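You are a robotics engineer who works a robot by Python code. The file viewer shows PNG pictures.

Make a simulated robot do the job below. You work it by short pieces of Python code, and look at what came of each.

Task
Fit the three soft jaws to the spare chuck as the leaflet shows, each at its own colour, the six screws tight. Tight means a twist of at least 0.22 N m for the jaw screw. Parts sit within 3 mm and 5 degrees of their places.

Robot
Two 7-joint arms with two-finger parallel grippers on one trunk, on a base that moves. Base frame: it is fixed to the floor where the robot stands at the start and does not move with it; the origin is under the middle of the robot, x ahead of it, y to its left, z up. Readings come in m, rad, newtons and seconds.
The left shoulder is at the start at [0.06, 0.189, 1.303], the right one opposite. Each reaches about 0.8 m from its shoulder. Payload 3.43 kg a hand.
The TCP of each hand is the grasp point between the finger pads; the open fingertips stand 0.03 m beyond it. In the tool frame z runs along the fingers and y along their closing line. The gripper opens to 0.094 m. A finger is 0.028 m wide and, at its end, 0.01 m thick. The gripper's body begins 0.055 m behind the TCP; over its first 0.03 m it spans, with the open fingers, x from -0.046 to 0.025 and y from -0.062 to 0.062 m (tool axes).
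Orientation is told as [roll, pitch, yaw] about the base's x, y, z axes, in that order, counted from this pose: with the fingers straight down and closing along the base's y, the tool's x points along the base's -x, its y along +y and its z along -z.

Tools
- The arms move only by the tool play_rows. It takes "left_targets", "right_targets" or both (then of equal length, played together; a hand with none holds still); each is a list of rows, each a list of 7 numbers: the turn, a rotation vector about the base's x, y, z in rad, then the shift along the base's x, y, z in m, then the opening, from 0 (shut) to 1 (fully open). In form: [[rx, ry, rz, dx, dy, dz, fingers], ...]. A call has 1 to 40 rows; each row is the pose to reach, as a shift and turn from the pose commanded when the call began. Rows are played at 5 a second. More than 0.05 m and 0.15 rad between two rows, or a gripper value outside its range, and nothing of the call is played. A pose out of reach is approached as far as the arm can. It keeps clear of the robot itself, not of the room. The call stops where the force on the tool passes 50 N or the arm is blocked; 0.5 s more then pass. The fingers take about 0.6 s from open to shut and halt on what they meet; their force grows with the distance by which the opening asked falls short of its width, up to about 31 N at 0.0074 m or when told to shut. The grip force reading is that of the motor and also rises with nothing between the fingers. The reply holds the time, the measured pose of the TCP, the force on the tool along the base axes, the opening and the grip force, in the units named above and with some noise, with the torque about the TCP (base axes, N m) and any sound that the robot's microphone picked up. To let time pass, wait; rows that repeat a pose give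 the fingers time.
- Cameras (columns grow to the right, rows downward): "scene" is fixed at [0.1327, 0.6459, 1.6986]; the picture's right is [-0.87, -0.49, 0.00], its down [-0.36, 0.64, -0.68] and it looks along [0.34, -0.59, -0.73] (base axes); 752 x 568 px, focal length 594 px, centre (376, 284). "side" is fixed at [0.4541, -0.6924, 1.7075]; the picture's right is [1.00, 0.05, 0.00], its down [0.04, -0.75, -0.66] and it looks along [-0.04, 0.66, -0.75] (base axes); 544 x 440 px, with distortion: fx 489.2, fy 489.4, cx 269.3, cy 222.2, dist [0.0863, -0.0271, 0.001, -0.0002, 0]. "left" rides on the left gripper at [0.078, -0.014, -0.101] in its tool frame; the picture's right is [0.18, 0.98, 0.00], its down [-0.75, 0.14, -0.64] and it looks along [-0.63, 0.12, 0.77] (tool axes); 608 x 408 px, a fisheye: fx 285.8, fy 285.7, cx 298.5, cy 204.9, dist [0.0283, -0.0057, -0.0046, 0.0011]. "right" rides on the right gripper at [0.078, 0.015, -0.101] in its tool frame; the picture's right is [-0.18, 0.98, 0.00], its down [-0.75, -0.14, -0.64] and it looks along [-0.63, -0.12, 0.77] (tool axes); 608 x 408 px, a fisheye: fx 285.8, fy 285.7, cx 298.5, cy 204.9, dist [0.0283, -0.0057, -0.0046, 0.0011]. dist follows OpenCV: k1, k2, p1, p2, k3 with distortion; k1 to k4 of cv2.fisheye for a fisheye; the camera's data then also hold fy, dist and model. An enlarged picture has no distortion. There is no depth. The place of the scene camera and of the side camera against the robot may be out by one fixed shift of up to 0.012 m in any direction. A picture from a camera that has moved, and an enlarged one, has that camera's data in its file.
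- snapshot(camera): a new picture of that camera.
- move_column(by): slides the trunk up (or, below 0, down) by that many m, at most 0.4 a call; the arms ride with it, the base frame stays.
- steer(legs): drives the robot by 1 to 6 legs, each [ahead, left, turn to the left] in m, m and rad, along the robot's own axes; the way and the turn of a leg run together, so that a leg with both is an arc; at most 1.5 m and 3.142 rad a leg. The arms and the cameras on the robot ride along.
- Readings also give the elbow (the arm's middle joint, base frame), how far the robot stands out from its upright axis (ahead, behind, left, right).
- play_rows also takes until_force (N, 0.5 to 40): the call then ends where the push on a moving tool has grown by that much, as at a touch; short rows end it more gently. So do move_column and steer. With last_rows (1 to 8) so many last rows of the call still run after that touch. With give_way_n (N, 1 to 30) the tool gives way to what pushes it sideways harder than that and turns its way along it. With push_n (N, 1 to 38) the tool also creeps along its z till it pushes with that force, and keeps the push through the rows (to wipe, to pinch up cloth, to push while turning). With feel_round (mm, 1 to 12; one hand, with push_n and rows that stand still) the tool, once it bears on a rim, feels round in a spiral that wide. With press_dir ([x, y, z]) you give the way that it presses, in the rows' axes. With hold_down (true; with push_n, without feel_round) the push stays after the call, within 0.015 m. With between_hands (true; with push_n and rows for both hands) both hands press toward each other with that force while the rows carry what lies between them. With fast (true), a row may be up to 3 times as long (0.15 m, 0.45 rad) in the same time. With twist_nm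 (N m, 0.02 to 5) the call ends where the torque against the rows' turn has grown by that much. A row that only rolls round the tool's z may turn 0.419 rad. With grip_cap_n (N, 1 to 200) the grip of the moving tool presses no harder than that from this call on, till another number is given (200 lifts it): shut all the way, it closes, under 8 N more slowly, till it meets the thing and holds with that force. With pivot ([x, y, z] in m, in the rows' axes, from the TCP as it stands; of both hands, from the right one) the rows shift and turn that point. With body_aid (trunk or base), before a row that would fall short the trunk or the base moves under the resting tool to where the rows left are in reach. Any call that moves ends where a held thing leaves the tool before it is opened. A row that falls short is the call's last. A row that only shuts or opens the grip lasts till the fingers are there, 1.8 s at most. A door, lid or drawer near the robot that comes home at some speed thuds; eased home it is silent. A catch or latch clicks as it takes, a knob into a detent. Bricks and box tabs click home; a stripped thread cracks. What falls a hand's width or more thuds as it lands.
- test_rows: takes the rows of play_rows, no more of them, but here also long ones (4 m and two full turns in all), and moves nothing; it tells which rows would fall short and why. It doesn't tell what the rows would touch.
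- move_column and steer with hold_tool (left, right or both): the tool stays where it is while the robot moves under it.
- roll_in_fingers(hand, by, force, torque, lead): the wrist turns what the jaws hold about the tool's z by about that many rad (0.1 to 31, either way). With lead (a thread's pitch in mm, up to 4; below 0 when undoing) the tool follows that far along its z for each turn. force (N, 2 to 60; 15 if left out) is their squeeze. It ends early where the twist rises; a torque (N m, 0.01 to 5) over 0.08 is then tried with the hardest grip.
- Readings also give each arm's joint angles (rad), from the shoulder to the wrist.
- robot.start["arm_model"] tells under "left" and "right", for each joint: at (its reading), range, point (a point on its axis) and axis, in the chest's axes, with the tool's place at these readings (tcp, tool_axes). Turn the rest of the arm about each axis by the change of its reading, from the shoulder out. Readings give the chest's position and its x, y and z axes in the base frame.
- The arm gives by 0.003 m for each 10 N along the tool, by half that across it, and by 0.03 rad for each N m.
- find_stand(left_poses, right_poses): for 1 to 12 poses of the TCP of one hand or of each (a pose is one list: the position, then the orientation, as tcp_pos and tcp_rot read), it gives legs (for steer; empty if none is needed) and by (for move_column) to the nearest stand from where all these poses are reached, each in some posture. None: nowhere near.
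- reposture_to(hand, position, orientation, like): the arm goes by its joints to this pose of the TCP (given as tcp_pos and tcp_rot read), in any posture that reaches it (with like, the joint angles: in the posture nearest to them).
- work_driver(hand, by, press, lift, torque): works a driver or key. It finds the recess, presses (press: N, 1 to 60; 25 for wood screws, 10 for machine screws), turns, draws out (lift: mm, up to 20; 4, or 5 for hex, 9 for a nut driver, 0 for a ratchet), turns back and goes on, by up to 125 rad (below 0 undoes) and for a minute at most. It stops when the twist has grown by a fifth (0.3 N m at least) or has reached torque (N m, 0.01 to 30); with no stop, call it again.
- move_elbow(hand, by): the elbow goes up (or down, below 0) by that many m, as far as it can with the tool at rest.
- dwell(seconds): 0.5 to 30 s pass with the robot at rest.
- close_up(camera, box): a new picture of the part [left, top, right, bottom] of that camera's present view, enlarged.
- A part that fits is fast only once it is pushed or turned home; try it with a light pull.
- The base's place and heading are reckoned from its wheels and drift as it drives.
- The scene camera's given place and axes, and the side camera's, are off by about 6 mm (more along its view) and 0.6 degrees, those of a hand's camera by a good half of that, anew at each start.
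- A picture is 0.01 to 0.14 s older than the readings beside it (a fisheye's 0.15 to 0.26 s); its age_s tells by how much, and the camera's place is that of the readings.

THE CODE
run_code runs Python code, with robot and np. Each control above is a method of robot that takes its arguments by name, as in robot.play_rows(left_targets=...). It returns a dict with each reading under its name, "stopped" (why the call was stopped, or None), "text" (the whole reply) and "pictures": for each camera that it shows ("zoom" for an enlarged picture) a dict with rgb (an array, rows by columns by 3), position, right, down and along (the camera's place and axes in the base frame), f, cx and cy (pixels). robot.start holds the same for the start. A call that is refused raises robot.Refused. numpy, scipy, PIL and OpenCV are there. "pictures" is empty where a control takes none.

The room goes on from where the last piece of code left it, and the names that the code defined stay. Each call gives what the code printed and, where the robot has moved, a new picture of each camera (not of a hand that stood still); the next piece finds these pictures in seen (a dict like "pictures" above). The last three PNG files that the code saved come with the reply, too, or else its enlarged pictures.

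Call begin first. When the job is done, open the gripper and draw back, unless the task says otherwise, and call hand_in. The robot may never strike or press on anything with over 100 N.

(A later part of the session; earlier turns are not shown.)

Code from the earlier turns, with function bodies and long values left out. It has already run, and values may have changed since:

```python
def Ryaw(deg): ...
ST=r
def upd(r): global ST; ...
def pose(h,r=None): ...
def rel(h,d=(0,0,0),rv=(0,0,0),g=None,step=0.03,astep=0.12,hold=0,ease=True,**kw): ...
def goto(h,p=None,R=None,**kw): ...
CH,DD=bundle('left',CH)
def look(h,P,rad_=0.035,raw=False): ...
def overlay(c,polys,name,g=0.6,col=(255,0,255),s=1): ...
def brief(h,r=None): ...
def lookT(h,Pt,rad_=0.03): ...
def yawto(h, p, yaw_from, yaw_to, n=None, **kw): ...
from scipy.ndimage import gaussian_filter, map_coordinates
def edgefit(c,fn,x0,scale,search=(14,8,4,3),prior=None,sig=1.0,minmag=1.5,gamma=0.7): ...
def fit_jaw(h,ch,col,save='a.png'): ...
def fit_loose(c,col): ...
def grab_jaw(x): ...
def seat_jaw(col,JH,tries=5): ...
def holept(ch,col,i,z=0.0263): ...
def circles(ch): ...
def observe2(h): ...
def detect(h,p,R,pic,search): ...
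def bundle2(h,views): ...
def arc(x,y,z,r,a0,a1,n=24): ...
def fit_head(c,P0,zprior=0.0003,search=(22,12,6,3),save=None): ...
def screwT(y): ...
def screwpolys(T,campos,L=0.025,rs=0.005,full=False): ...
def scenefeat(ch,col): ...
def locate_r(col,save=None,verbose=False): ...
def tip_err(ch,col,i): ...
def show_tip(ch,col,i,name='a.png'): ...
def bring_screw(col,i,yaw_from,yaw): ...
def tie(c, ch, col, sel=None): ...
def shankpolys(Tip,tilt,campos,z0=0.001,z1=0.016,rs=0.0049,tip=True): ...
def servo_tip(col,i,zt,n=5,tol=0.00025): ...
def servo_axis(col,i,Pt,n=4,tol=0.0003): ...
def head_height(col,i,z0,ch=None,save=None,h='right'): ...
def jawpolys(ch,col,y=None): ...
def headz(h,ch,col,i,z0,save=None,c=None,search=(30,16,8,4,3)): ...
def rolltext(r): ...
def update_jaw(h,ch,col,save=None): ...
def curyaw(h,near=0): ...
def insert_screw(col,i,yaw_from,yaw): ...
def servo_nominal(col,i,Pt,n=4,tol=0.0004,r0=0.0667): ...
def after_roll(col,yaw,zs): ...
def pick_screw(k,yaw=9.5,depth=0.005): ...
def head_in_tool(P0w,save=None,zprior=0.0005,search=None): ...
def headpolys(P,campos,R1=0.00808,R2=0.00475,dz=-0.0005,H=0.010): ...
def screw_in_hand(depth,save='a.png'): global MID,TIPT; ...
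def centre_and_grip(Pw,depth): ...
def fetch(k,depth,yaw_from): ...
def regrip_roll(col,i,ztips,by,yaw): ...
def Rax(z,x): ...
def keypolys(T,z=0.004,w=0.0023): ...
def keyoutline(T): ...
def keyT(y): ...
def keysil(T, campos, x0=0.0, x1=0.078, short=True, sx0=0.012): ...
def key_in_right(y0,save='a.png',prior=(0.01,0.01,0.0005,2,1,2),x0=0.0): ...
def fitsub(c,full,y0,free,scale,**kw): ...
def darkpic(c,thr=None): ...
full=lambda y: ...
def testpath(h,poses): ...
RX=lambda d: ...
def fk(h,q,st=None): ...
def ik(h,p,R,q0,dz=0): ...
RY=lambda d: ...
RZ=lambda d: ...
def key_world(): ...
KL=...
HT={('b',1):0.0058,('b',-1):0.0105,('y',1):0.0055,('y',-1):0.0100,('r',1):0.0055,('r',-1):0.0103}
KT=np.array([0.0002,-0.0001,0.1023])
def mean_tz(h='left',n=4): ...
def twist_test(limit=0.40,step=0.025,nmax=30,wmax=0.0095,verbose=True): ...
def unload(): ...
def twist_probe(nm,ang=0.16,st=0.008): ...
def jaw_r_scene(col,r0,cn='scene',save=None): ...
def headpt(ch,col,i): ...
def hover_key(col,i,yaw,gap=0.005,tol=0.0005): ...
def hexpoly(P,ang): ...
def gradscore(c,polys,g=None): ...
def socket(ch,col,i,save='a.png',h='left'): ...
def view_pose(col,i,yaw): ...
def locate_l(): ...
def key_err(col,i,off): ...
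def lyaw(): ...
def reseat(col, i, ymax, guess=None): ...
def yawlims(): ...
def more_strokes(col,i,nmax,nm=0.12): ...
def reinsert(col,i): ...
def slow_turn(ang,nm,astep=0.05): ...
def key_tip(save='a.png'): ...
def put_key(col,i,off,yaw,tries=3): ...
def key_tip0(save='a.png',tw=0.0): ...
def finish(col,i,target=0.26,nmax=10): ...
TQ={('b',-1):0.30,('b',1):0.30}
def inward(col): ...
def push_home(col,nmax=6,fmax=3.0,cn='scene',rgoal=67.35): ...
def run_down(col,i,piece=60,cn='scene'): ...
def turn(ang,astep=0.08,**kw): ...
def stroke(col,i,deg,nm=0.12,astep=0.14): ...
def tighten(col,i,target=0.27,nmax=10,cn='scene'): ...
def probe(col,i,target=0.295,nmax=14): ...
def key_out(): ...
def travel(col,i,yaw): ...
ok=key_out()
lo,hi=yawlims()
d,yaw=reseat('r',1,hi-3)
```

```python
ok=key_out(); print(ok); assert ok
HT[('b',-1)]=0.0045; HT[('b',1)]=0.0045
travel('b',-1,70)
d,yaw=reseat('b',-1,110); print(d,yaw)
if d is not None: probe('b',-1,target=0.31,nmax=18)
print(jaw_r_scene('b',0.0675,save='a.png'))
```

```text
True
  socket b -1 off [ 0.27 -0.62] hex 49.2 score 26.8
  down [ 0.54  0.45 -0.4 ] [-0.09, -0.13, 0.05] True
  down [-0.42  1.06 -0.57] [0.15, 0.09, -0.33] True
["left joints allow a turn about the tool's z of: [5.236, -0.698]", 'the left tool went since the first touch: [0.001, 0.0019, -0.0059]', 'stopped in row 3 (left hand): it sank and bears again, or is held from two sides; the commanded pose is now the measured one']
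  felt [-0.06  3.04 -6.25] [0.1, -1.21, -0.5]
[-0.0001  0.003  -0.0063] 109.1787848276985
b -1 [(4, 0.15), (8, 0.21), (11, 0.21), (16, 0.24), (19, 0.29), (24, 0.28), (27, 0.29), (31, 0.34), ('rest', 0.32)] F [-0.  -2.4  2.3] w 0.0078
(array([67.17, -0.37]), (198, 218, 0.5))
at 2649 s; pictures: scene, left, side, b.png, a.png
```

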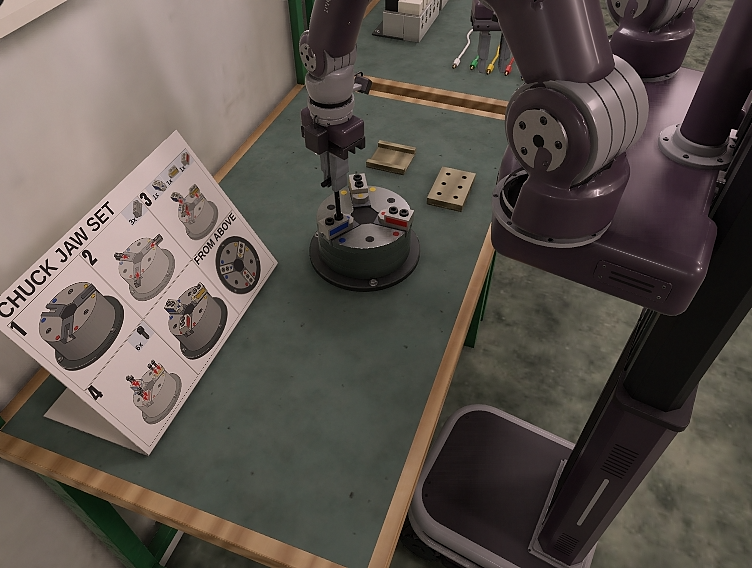

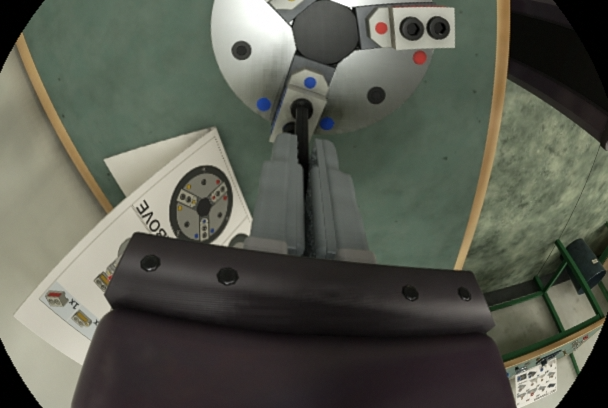

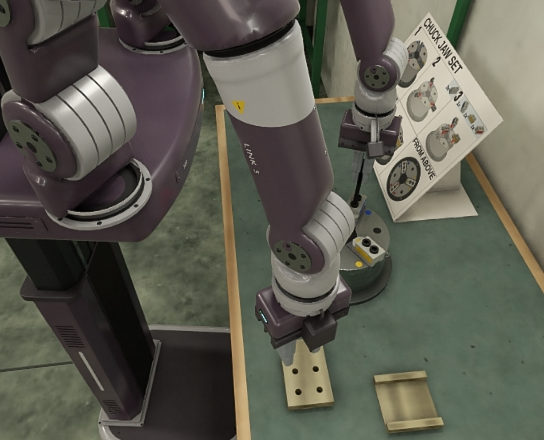

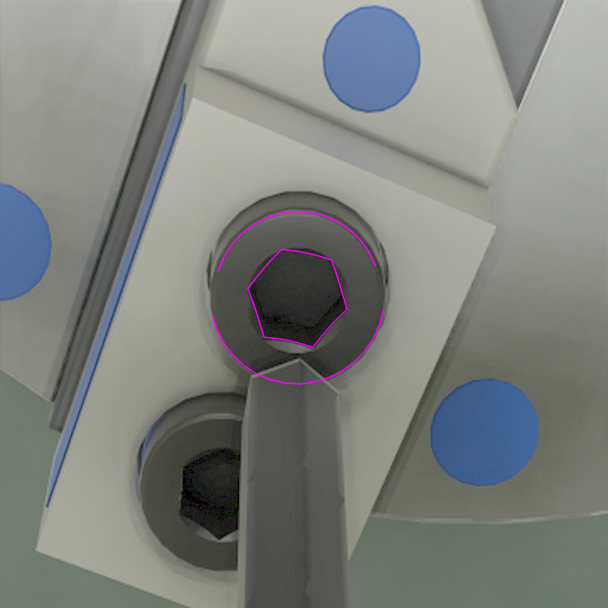

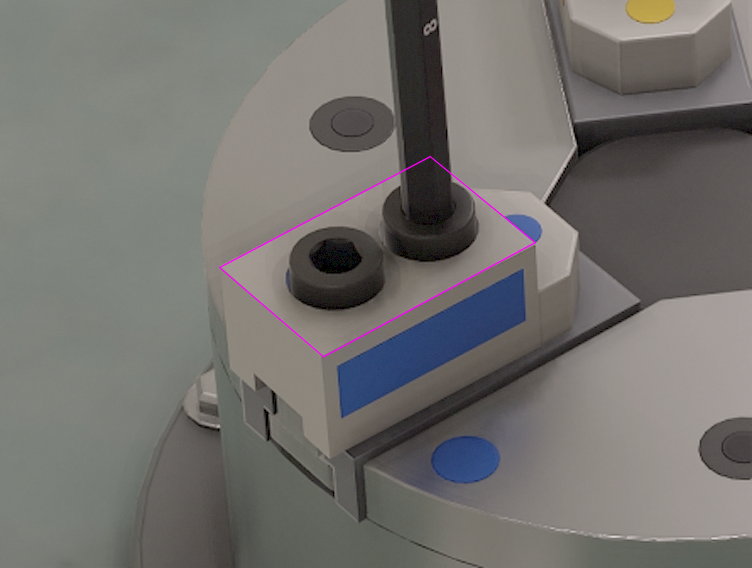

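```python
ok=key_out(); print(ok); assert ok
for k in HT: HT[k]=0.0038
rel('left',[0,0,0.004],step=0.004)
d,yaw=reseat('b',1,110); print(d,yaw)
if d is not None: probe('b',1,target=0.30,nmax=18)
print(jaw_r_scene('b',0.0675,save='a.png'))
```

```text
True
  socket b 1 off [ 0.25 -0.28] hex 26.2 score 30.3
  down [-0.18 -1.15  0.13] [0.35, -0.07, -0.34] True
  down [-0.23  0.05  0.25] [-0.03, -0.12, -0.47] True
["left joints allow a turn about the tool's z of: [4.712, -1.222]", 'the left tool went since the first touch: [0.0027, 0.0012, -0.006]', 'stopped in row 3 (left hand): it sank and bears again, or is held from two sides; the commanded pose is now the measured one']
  felt [ 0.75  3.   -6.03] [-0.38, 0.31, -0.25]
[ 0.0007  0.003  -0.006 ] 86.24429090028148
b 1 [(4, 0.07), (8, 0.25), (11, 0.38), ('rest', 0.38)] F [ 2.4  0.4 -2.6] w 0.0078
(array([67.02, -0.39]), (189, 218, 0.52))
at 2695 s; pictures: scene, left, side, b.png, a.png
```

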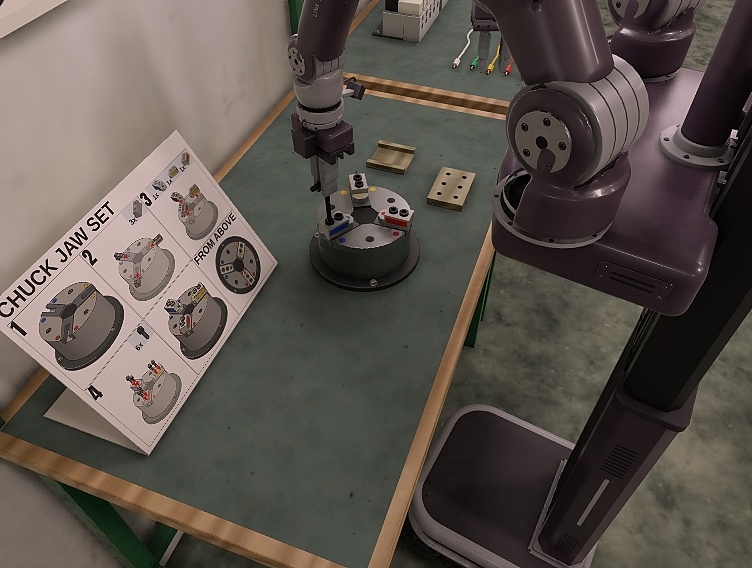

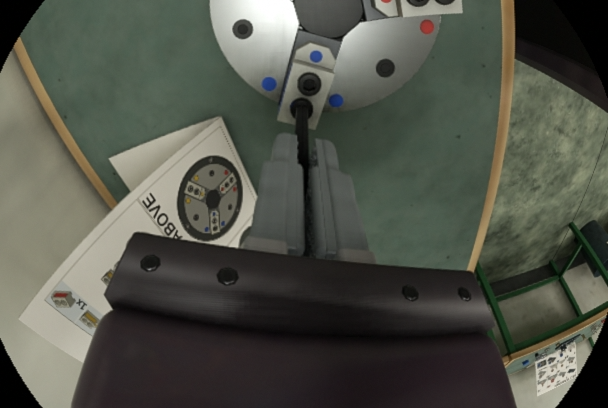

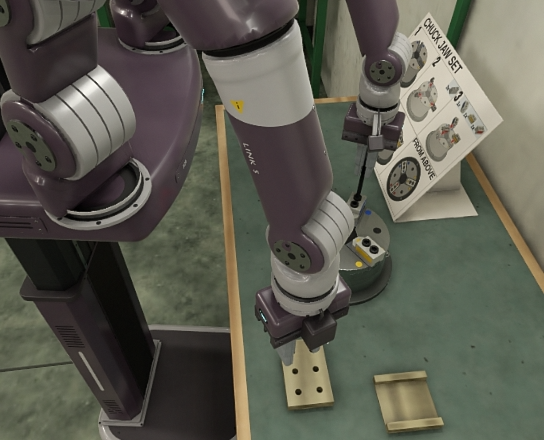

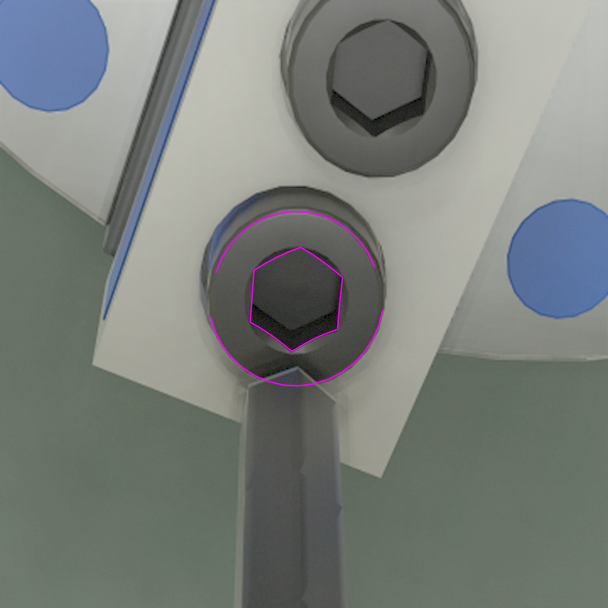

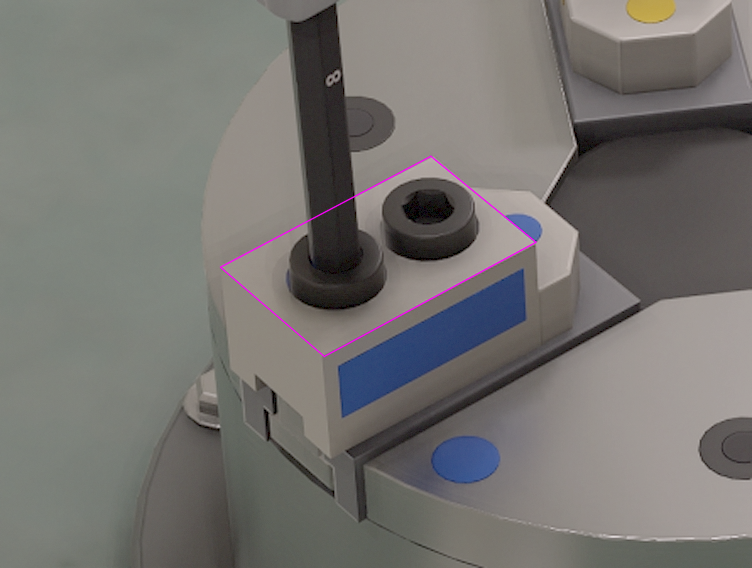

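```python
def probe2(col,i,target=0.30,nmax=18):
    out=[]; y0=lyaw(); tz=0
    for k in range(nmax):
        r=turn(-0.06 if tz<0.15 else -0.04,astep=0.03); T,F=mean_tz(n=4); tz=T[2]; out.append((round(y0-lyaw()),float(round(tz,2))))
        if tz>target:
            T,F=mean_tz(n=4); out.append(('rest',float(round(T[2],2)))); TQ[(col,i)]=(tz+T[2])/2
            if TQ[(col,i)]>target-0.01: break
    print(col,i,out,'F',np.round(F,1),'w',ST['left_gripper_width']); return tz
ok=key_out(); print(ok); assert ok
rel('left',[0,0,0.004],step=0.004)
d,yaw=reseat('b',-1,100); print(d,yaw)
if d is not None: probe2('b',-1)
print(jaw_r_scene('b',0.0675))
ok=key_out(); print(ok); assert ok
travel('r',-1,100)
lo,hi=yawlims(); d,yaw=reseat('r',-1,hi-3); print(d,yaw)
if d is not None: probe2('r',-1)
print(jaw_r_scene('r',0.0675,save='a.png'))
```

```text
True
  socket b -1 off [ 0.31 -0.36] hex 23.6 score 27.2
  down [-0.15  0.76 -0.42] [-0.02, 0.0, -0.57] True
  down [ 0.38  0.36 -0.53] [-0.03, -0.13, -0.21] True
["left joints allow a turn about the tool's z of: [4.712, -1.222]", 'the left tool went since the first touch: [-0.0021, -0.0017, -0.0004]']
  felt [-1.79 -1.19 -1.11] [-0.75, -0.51, 6.12]
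  down [ 0.07  0.31 -1.  ] [0.08, 0.69, -0.27] True
["left joints allow a turn about the tool's z of: [4.712, -1.222]", 'the left tool went since the first touch: [-0.0024, -0.0008, -0.0003]']
  felt [-2.13 -1.51 -1.46] [-0.4, -0.72, 6.69]
None 83.64400228387231
(array([67.16, -0.43]), (204, 218, 0.49))
True
  socket r -1 off [-0.11  0.33] hex 8.2 score 27.3
  down [ 0.71  0.74 -1.6 ] [0.36, 0.31, -0.16] True
  down [-0.21  0.18 -1.61] [-0.23, 0.26, 1.41] True
["left joints allow a turn about the tool's z of: [5.76, -0.175]", 'the left tool went since the first touch: [-0.0015, -0.0009, -0.0004]']
  felt [-2.31 -0.4  -2.14] [-0.08, 0.39, 6.17]
  down [-0.77 -0.08 -1.92] [-0.08, -0.06, -0.45] True
["left joints allow a turn about the tool's z of: [5.76, -0.175]", 'the left tool went since the first touch: [-0.0009, -0.0001, -0.0004]']
  felt [-2.51  0.36 -2.6 ] [-0.12, 0.19, 5.4]
None 128.20797724641437
(array([67.32, -0.84]), (199, 218, 0.48))
at 2842 s; pictures: scene, left, side, b.png, a.png
```

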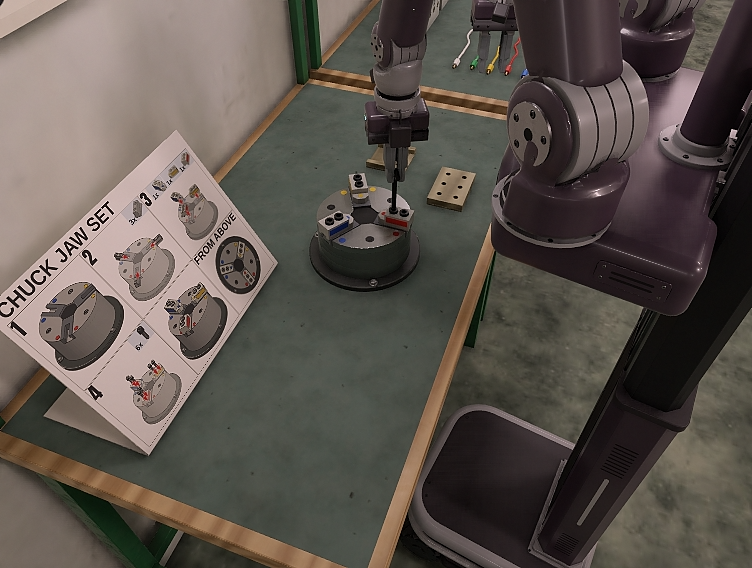

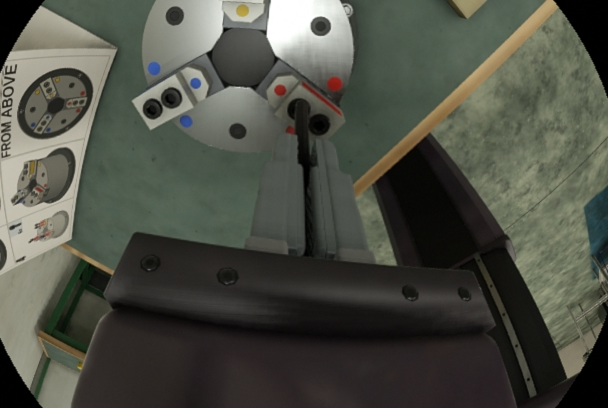

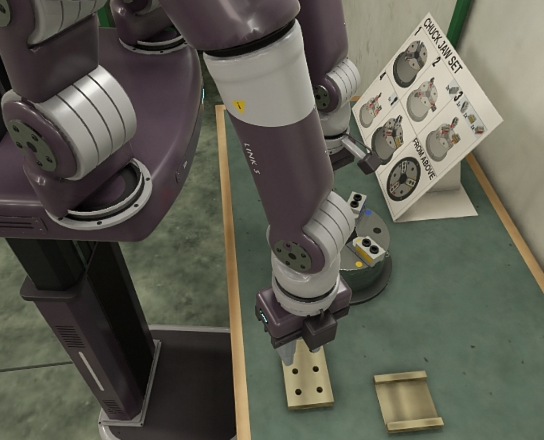

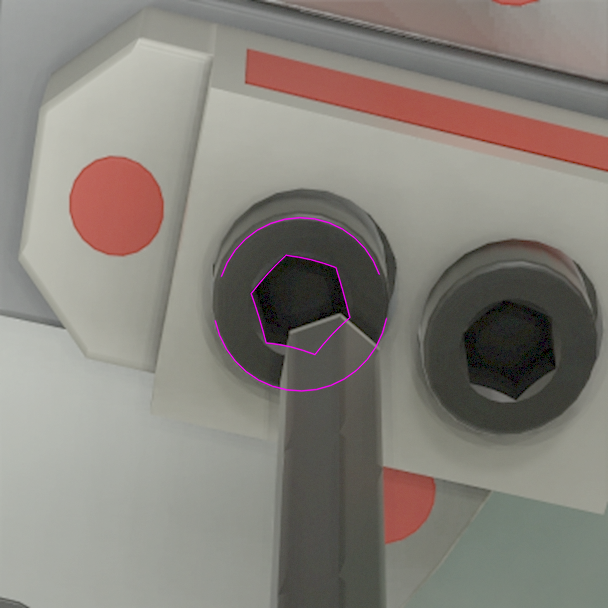

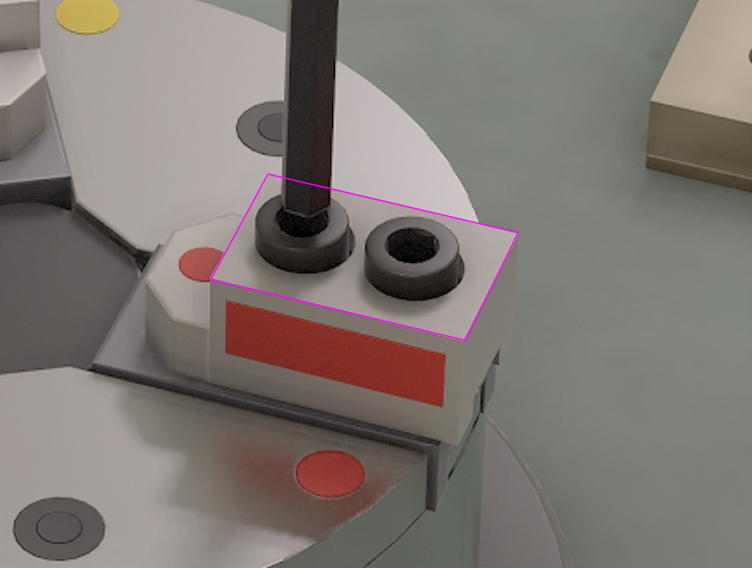

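```python
p,_=pose('left'); rel('left',[0,0,1.135-p[2]],step=0.006)
yawto('left',[0.50,0.06,1.135],lyaw(),60,hold=2); brief('left')
y,q=key_tip0('a.png')
print(KL, KT)
p,R=pose('left'); c=look('scene',p+R@np.array([0,0,0.05]),0.08); overlay(c,[np.array([p+R@np.array([0,0,0.0123]),p+R@KT])],'b.png',0.6)
```

```text
left t=2850.9 p=[0.5013 0.0565 1.1367] rpy=[ 0.1 -0.1 60.3] F=[-0.01, 0.06, -0.08] T=[-0.02, 0.0, -0.02] w=0.0077 g=31.2
 key tip [-1.91  2.1 ] twist 0.0 (93, 104, 0.5) w 0.0077
[[ 0.     -1.      0.     -0.0006]
 [ 0.      0.      1.      0.0001]
 [-1.      0.      0.      0.1023]
 [ 0.      0.      0.      1.    ]] [-0.0006  0.      0.1028]
at 2852 s; pictures: scene, left, side, a.png, b.png
```

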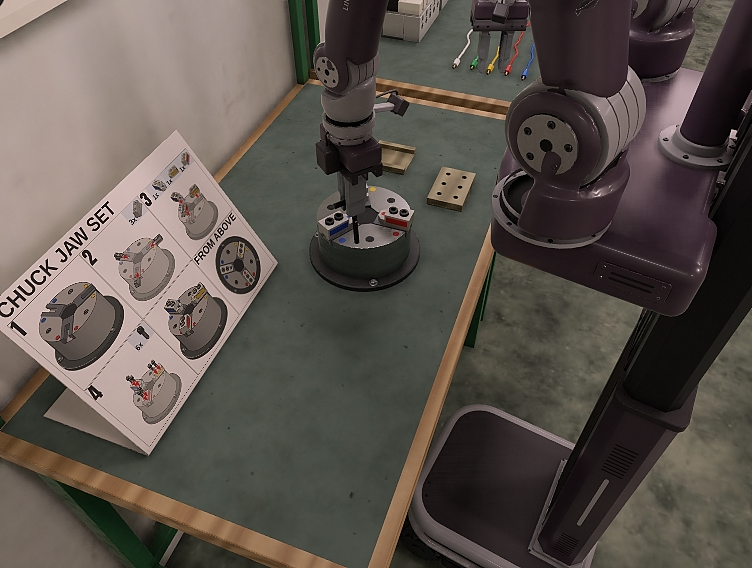

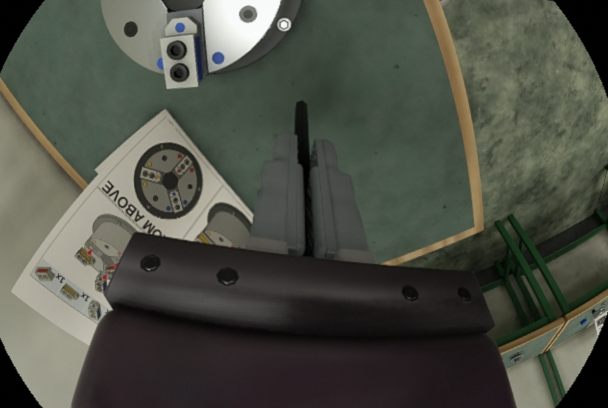

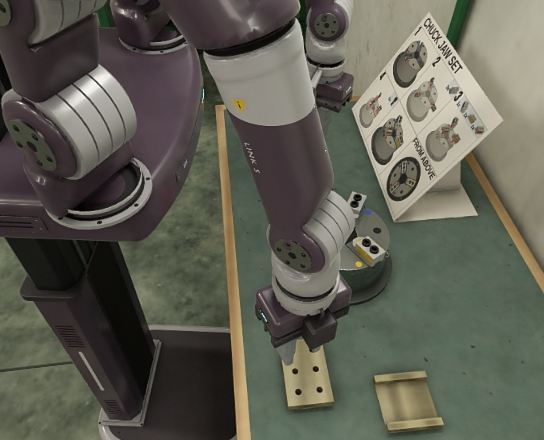

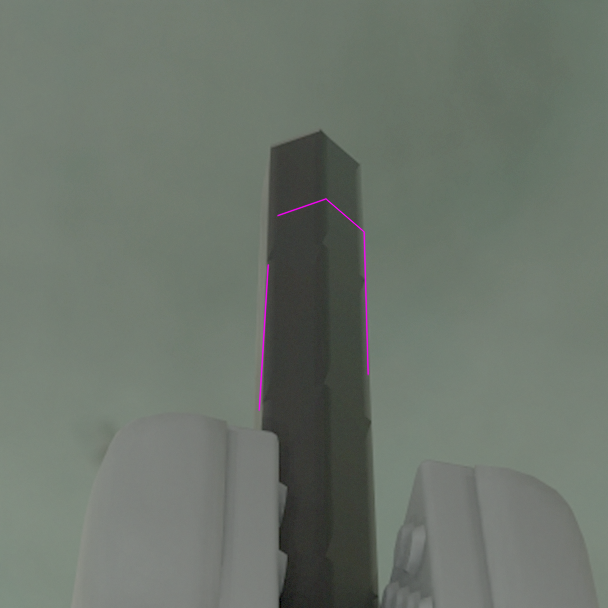

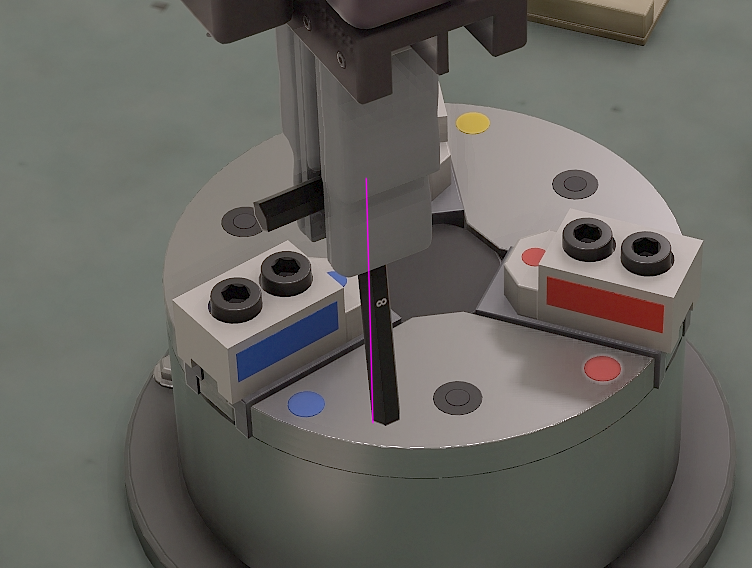

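```python
yawto('left',[0.50,0.13,1.10],lyaw(),38,hold=2); brief('left')
p,R=pose('left'); cs=look('scene',p+R@np.array([0,0,0.05]),0.07)
Tw=np.eye(4); Tw[:3,:3]=R; Tw[:3,3]=p
overlay(cs,keyoutline(Tw@KL),'b.png',0.6)
```

```text
left t=2855.9 p=[0.5    0.1333 1.0989] rpy=[-0.1 -0.1 38. ] F=[-0.39, 0.47, -0.19] T=[0.0, -0.01, 0.01] w=0.0077 g=31.2
at 2856 s; pictures: scene, left, side, b.png
```

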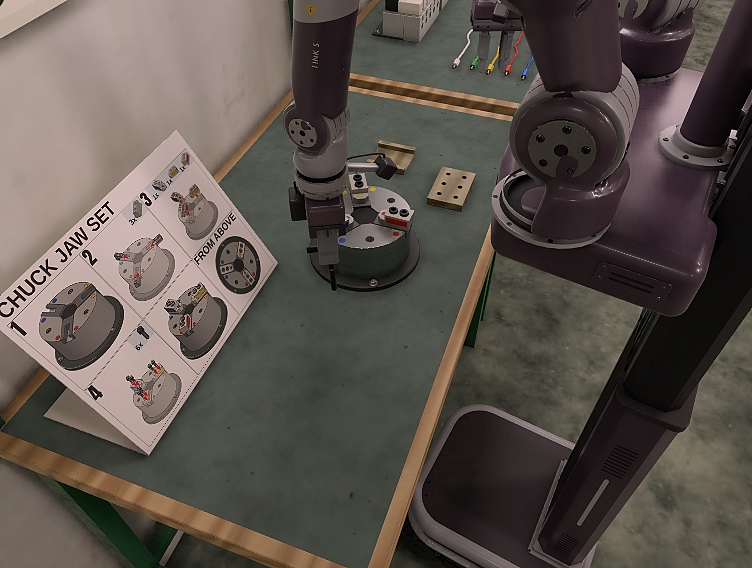

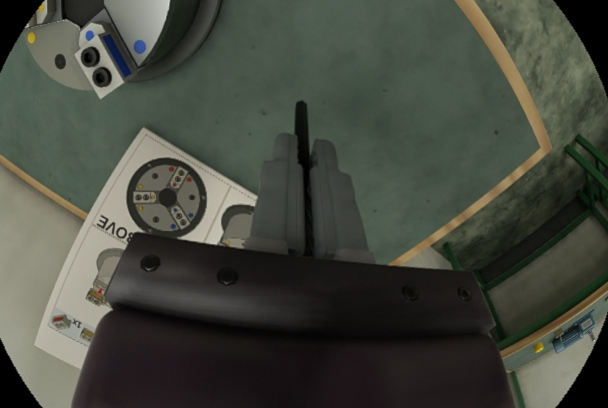

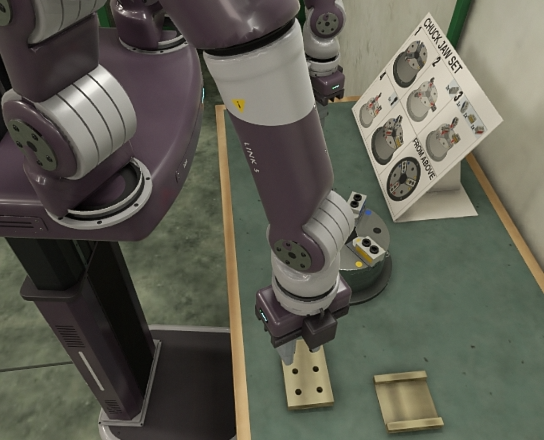

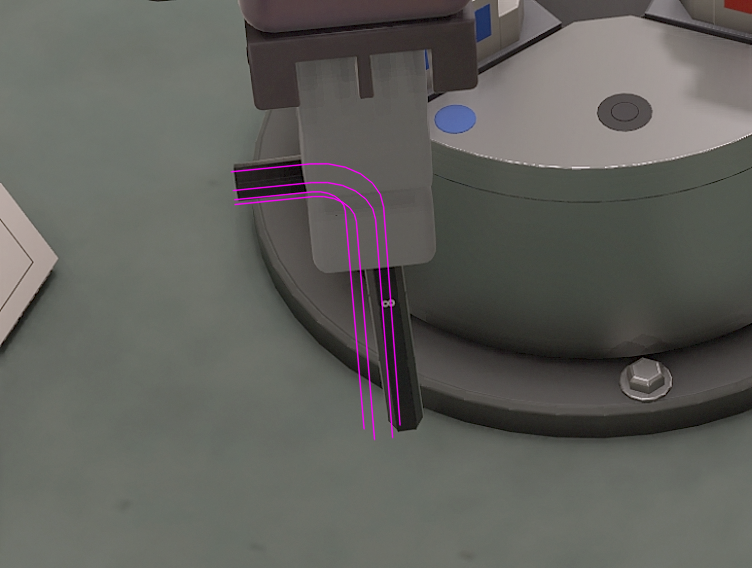

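```python
def key_fit(x0=(0.004,0.001,0.001,0.0),zt=0.1008,save='a.png'):
    ct,_=lookT('left',[0,0,0.085],0.02)
    def f(y):
        A=np.array([y[2],y[3],0.0123]); B=np.array([y[0],y[1],zt]); H=lambda a:0.00462*np.array([np.cos(np.radians(a)),np.sin(np.radians(a)),0])
        M=A+(B-A)*0.6
        return [np.array([B+H(60),B+H(0),B+H(-60)]),np.array([B+H(60),M+H(60)]),np.array([B+H(-60),M+H(-60)])]
    y,q=fitsub(ct,f,x0,[0,1,3],[1e-3]*4,search=(20,12,6,3),minmag=1.0,gamma=0.5)
    print(' key',np.round(y*1000,2),q,'w',ST['left_gripper_width']); overlay(ct,f(y),save,0.5); return y,q
yk,q=key_fit()
# scene: silhouette of the long arm
p,R=pose('left'); cs=look('scene',p+R@np.array([0,0,0.06]),0.05)
def g(y):
    A=np.array([y[1],0,0.0123]); B=np.array([y[0],yk[1],y[2]]); H=lambda a:0.00462*np.array([np.cos(np.radians(a)),np.sin(np.radians(a)),0])
    M=A+(B-A)*0.45
    return [p+np.array(q)@R.T for q in ([B+H(0),M+H(0)],[B+H(180),M+H(180)],[B+H(0),B+H(60),B+H(120),B+H(180)])]
ys,q=edgefit(cs,g,[0.0045,0.0015,0.1008],[1e-3]*3,search=(10,6,4,3),minmag=1.0,gamma=0.5); print(np.round(ys*1000,2),q); overlay(cs,g(ys),'b.png',0.5)
```

```text
key [4.69 0.23 1.   0.06] (116, 116, 0.46) w 0.0077
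[ 5.54  0.65 99.73] (158, 161, 0.75)
at 2860 s; pictures: a.png, b.png
```

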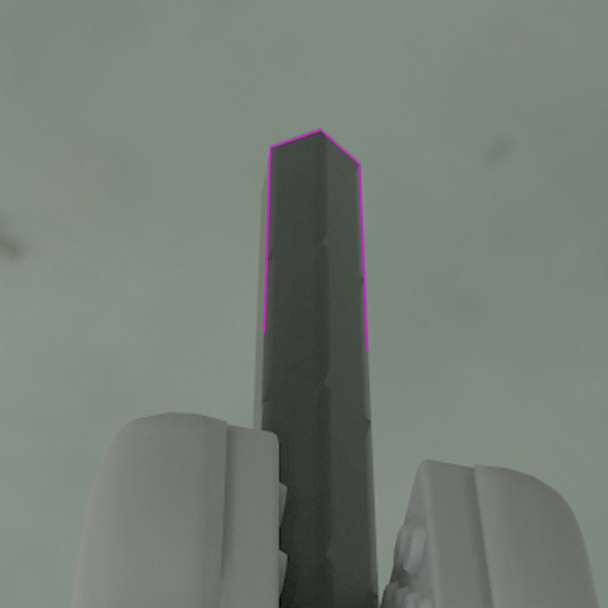

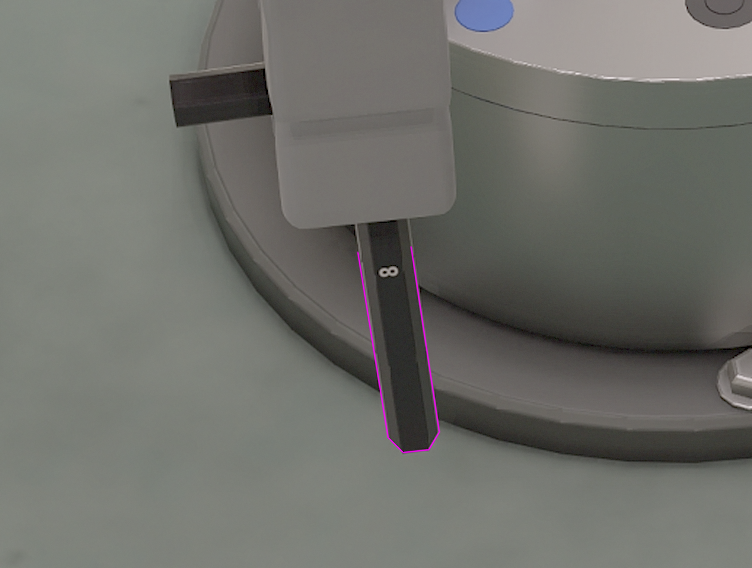

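```python
from scipy.spatial.transform import Rotation as Rot
KT[:]=[0.0049,0.0002,0.1003]; KTILT=3.2
def RKy(yaw): return Ryaw(yaw)@Rot.from_euler('y',-KTILT,degrees=True).as_matrix()
def put_key(col,i,off,yaw,tries=3):
    yaw=yaw-0.9; R=RKy(yaw); p,_=pose('left')
    P=headpt(CH,col,i)+off-R@KT
    yawto('left',np.r_[P[:2],max(p[2],P[2]+0.008)],lyaw(),yaw,hold=1)
    goto('left',P+[0,0,0.005],R,step=0.006,hold=2)
    for k in range(5):
        d=key_err(col,i,off)
        if k==4 or (np.linalg.norm(d[:2])<0.0004 and d[2]<0.003): break
        e=np.r_[-d[:2],0.0018-d[2]]; rel('left',np.where(np.abs(e)>0.0012,e-np.sign(e)*0.0003,e*0.7),step=0.003,hold=1)
    for t in range(tries):
        r=rel('left',[0,0,-0.0055-d[2]],step=0.0008,ease=False,until_force=3.0)
        d=key_err(col,i,off); print('  down',np.round(d*1000,2),ST['left_mean force'],bool(r['stopped']))
        if d[2]<-0.0035: return d
        if t==0 and np.linalg.norm(d[:2])>0.0005:
            rel('left',np.r_[-d[:2]*0.8,0.0002],step=0.001,hold=1); d=key_err(col,i,off); continue
        r=upd(robot.play_rows(left_targets=[[0,0,0,0,0,0,0.0]]*3,push_n=4,feel_round=2,press_dir=[0,0,-1])); rolltext(r)
        d=key_err(col,i,off); print('  felt',np.round(d*1000,2),ST['left_mean force'])
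        if d[2]<-0.0035:
            if ST['left_mean force'][2]>2: rel('left',[0,0,0.0015],step=0.001,hold=1)
            return d
        rel('left',np.r_[-d[:2]*0.8,0.004],step=0.001,hold=1); return None
    return None
print(np.round(RKy(0)@np.array([np.sin(np.radians(3.2)),0,np.cos(np.radians(3.2))]),3))
travel('b',-1,70)
d,yaw=reseat('b',-1,100); print(d,yaw)
if d is not None: probe2('b',-1)
print(jaw_r_scene('b',0.0675,save='a.png'))
```

```text
[-0.  0. -1.]
  socket b -1 off [0.12 0.2 ] hex 26.0 score 31.3
  down [ 0.31  0.12 -4.86] [-1.2, -0.32, 0.3] False
[ 0.0003  0.0001 -0.0049] 86.03985243362827
b -1 [(3, 0.02), (7, 0.24), (9, 0.32), ('rest', 0.29)] F [0.5 1.3 1.2] w 0.0076
(array([67.38, -0.44]), (203, 218, 0.5))
at 2892 s; pictures: scene, left, side, b.png, a.png
```

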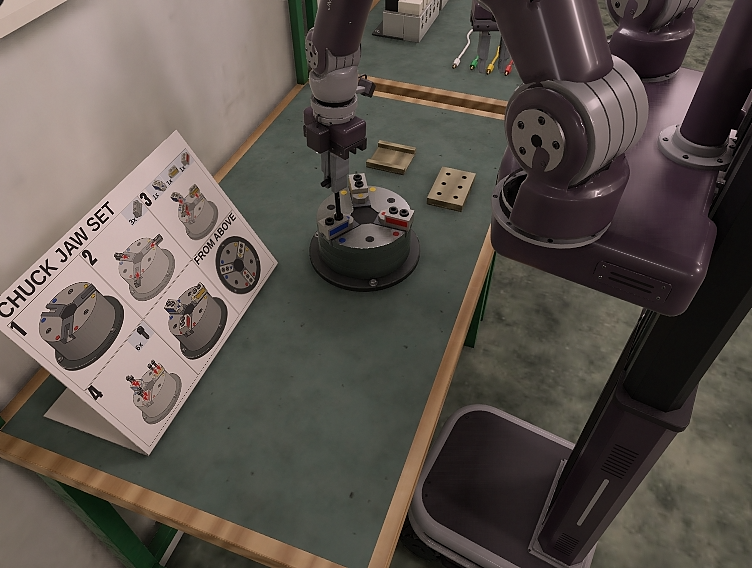

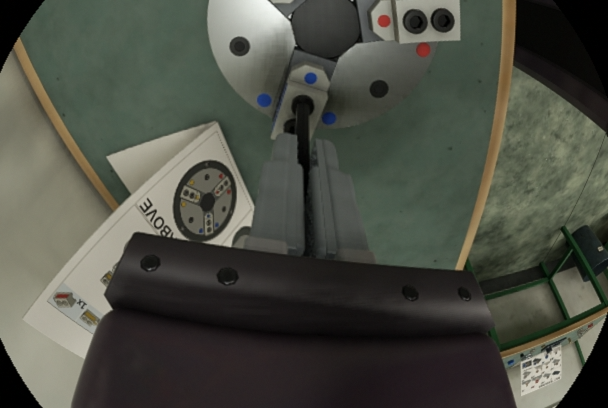

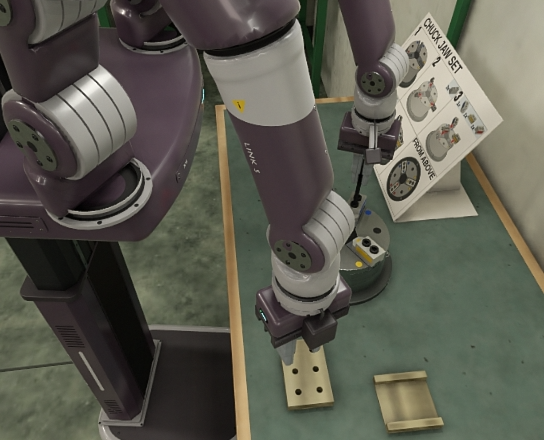

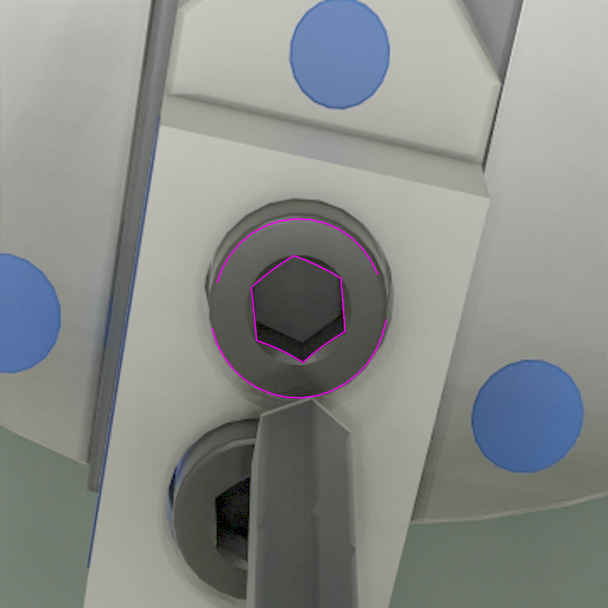

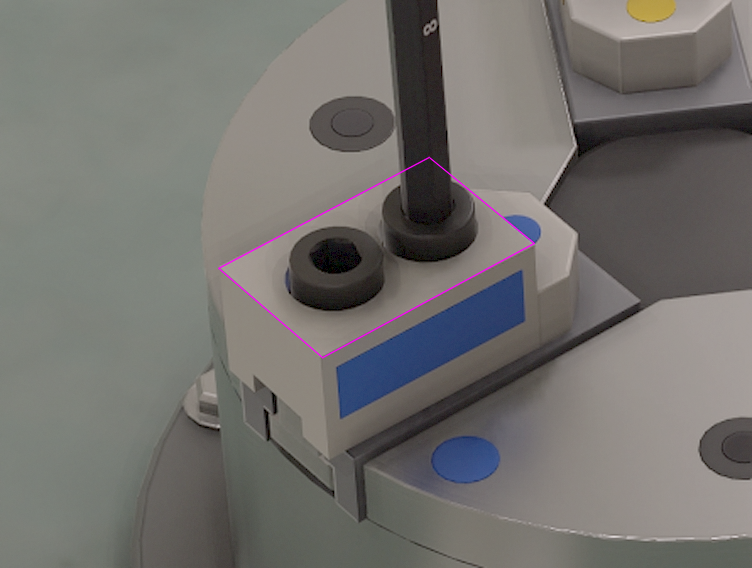

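```python
def recheck(col,i,ymax,cn='scene',trav=None,target=0.30):
    ok=key_out()
    if not ok: print('key stuck'); return False
    if trav is not None: travel(col,i,trav)
    else: rel('left',[0,0,0.004],step=0.004)
    lo,hi=yawlims(); d,yaw=reseat(col,i,min(ymax,hi-3))
    if d is None: print('key not in'); return False
    probe2(col,i,target); print(jaw_r_scene(col,0.0675,cn,save='a.png')); return True
if recheck('b',1,100): recheck('r',-1,130,trav=100)
```

```text
socket b 1 off [ 0.15 -0.25] hex 21.5 score 33.3
  down [-0.42 -0.32 -0.32] [0.23, 0.0, 2.0] True
  down [ 0.5   0.35 -0.39] [0.05, 0.19, 0.79] True
["left joints allow a turn about the tool's z of: [4.712, -1.047]", 'the left tool went since the first touch: [-0.0001, -0.0009, 0.0]']
  felt [-0.35 -0.88 -5.97] [0.25, 2.12, 2.86]
b 1 [(3, 0.13), (7, 0.26), (9, 0.25), (11, 0.27), (13, 0.25), (16, 0.29), (18, 0.37), ('rest', 0.3)] F [2.1 1.9 1.5] w 0.0077
(array([67.09, -0.55]), (186, 218, 0.82))
  socket r -1 off [0.02 0.13] hex 9.4 score 29.7
  down [ 0.49 -0.47 -0.09] [-0.46, -0.09, -0.07] True
  down [-0.01  0.37 -0.06] [-0.03, -0.38, 1.84] True
["left joints allow a turn about the tool's z of: [5.76, -0.175]", 'the left tool went since the first touch: [0.0022, -0.0014, -0.0058]', 'stopped in row 3 (left hand): it sank and bears again, or is held from two sides; the commanded pose is now the measured one']
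  felt [ 1.69 -1.87 -5.76] [-0.89, 0.24, -0.11]
r -1 [(3, 0.12), (6, 0.27), (9, 0.3), ('rest', 0.27), (11, 0.31), ('rest', 0.28)] F [-1.5  1.2  0.3] w 0.0075
(array([67.37, -0.83]), (203, 218, 0.51))
at 3023 s; pictures: scene, left, side, b.png, a.png
```

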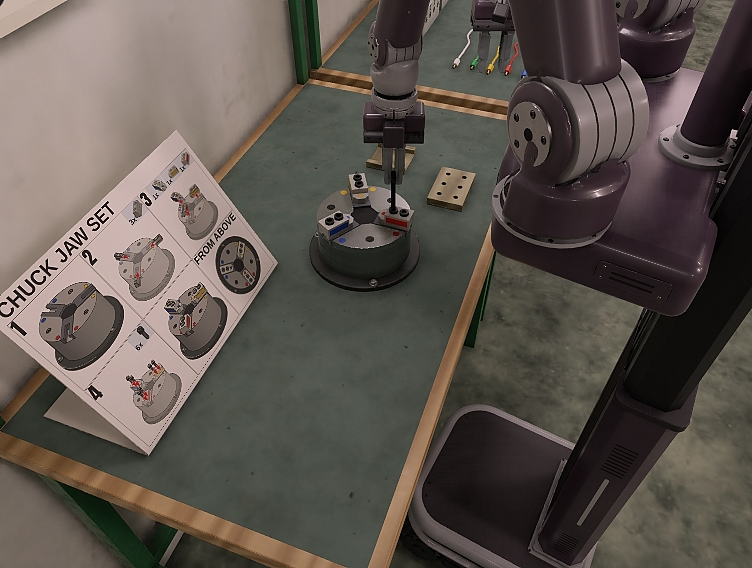

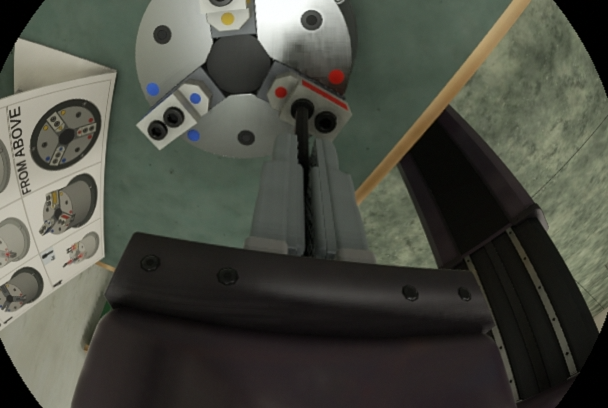

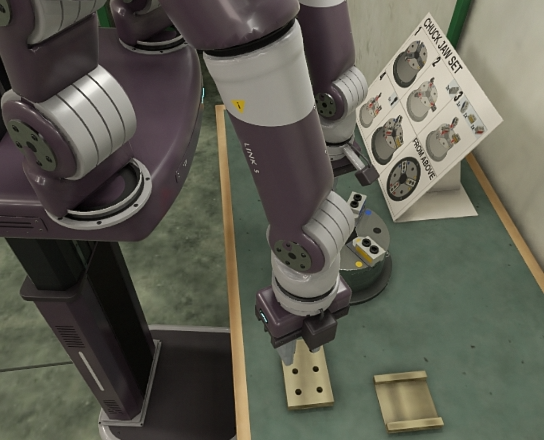

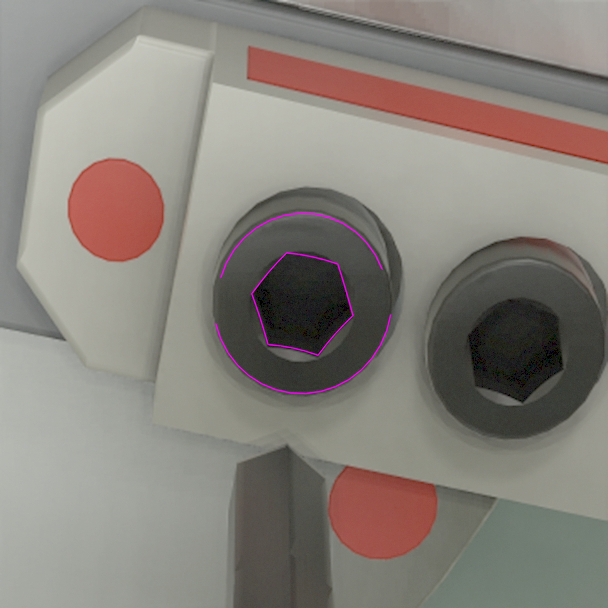

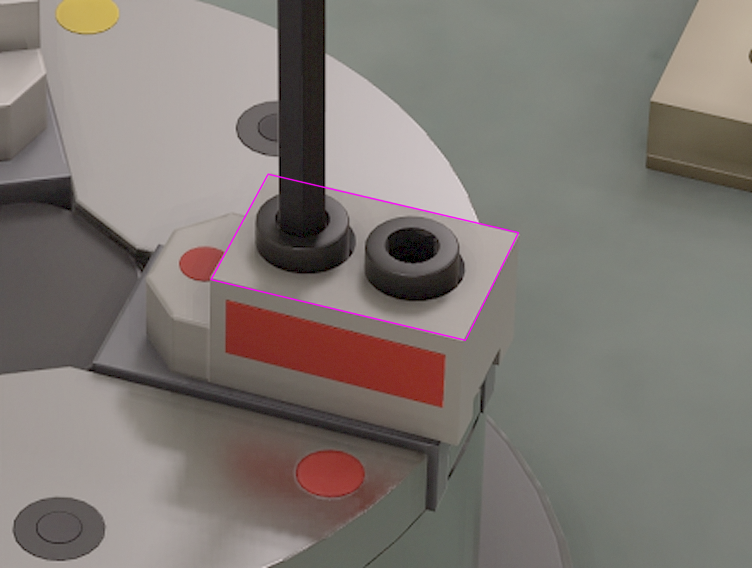

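```python
for k in range(4):
    turn(-0.05,astep=0.03); T,F=mean_tz(n=6); print(round(T[2],3),np.round(F,1))
    if T[2]>0.31: break
TQ[('r',-1)]=T[2]
def key_update(save='c.png'):
    global KTILT
    ct,_=lookT('left',[0.001,0,0.088],0.02); zt=KT[2]
    g2=gaussian_filter(255*(ct['rgb'].astype(float).mean(2)/255)**0.5,2.0)
    def f(y):
        A=np.array([0.0005,0,0.0123]); B=np.array([y[0],y[1],zt]); H=lambda a:0.00462*np.array([np.cos(np.radians(a)),np.sin(np.radians(a)),0])
        M=A+(B-A)*0.7
        return [np.array([B+H(60),B+H(0),B+H(-60)]),np.array([B+H(60),M+H(60)]),np.array([B+H(-60),M+H(-60)])]
    best=max((gradscore(ct,f([x,y])[:1],g2)+0.5*gradscore(ct,f([x,y])[1:],g2),x,y) for x in np.arange(-0.005,0.009,0.0003) for y in (-0.0003,0,0.0003))
    y,q=edgefit(ct,f,best[1:],[1e-3]*2,search=(6,4,3),minmag=1.0,gamma=0.5)
    overlay(ct,f(y),save,0.5); KT[:2]=y; KTILT=np.degrees((y[0]-0.0001)/0.088)
    print(' key',np.round(y*1000,2),'tilt %.1f'%KTILT,q); return y,q
ok=key_out(); assert ok
p,_=pose('left'); rel('left',[0,0,1.135-p[2]],step=0.006); rel('left',[-0.03,0.03,0],step=0.015,hold=2)
key_update()
```

```text
0.313 [-2.6  2.   0.7]
 key [1.52 0.88] tilt 0.9 (90, 90, 0.31)
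at 3043 s; pictures: scene, left, side, c.png
```

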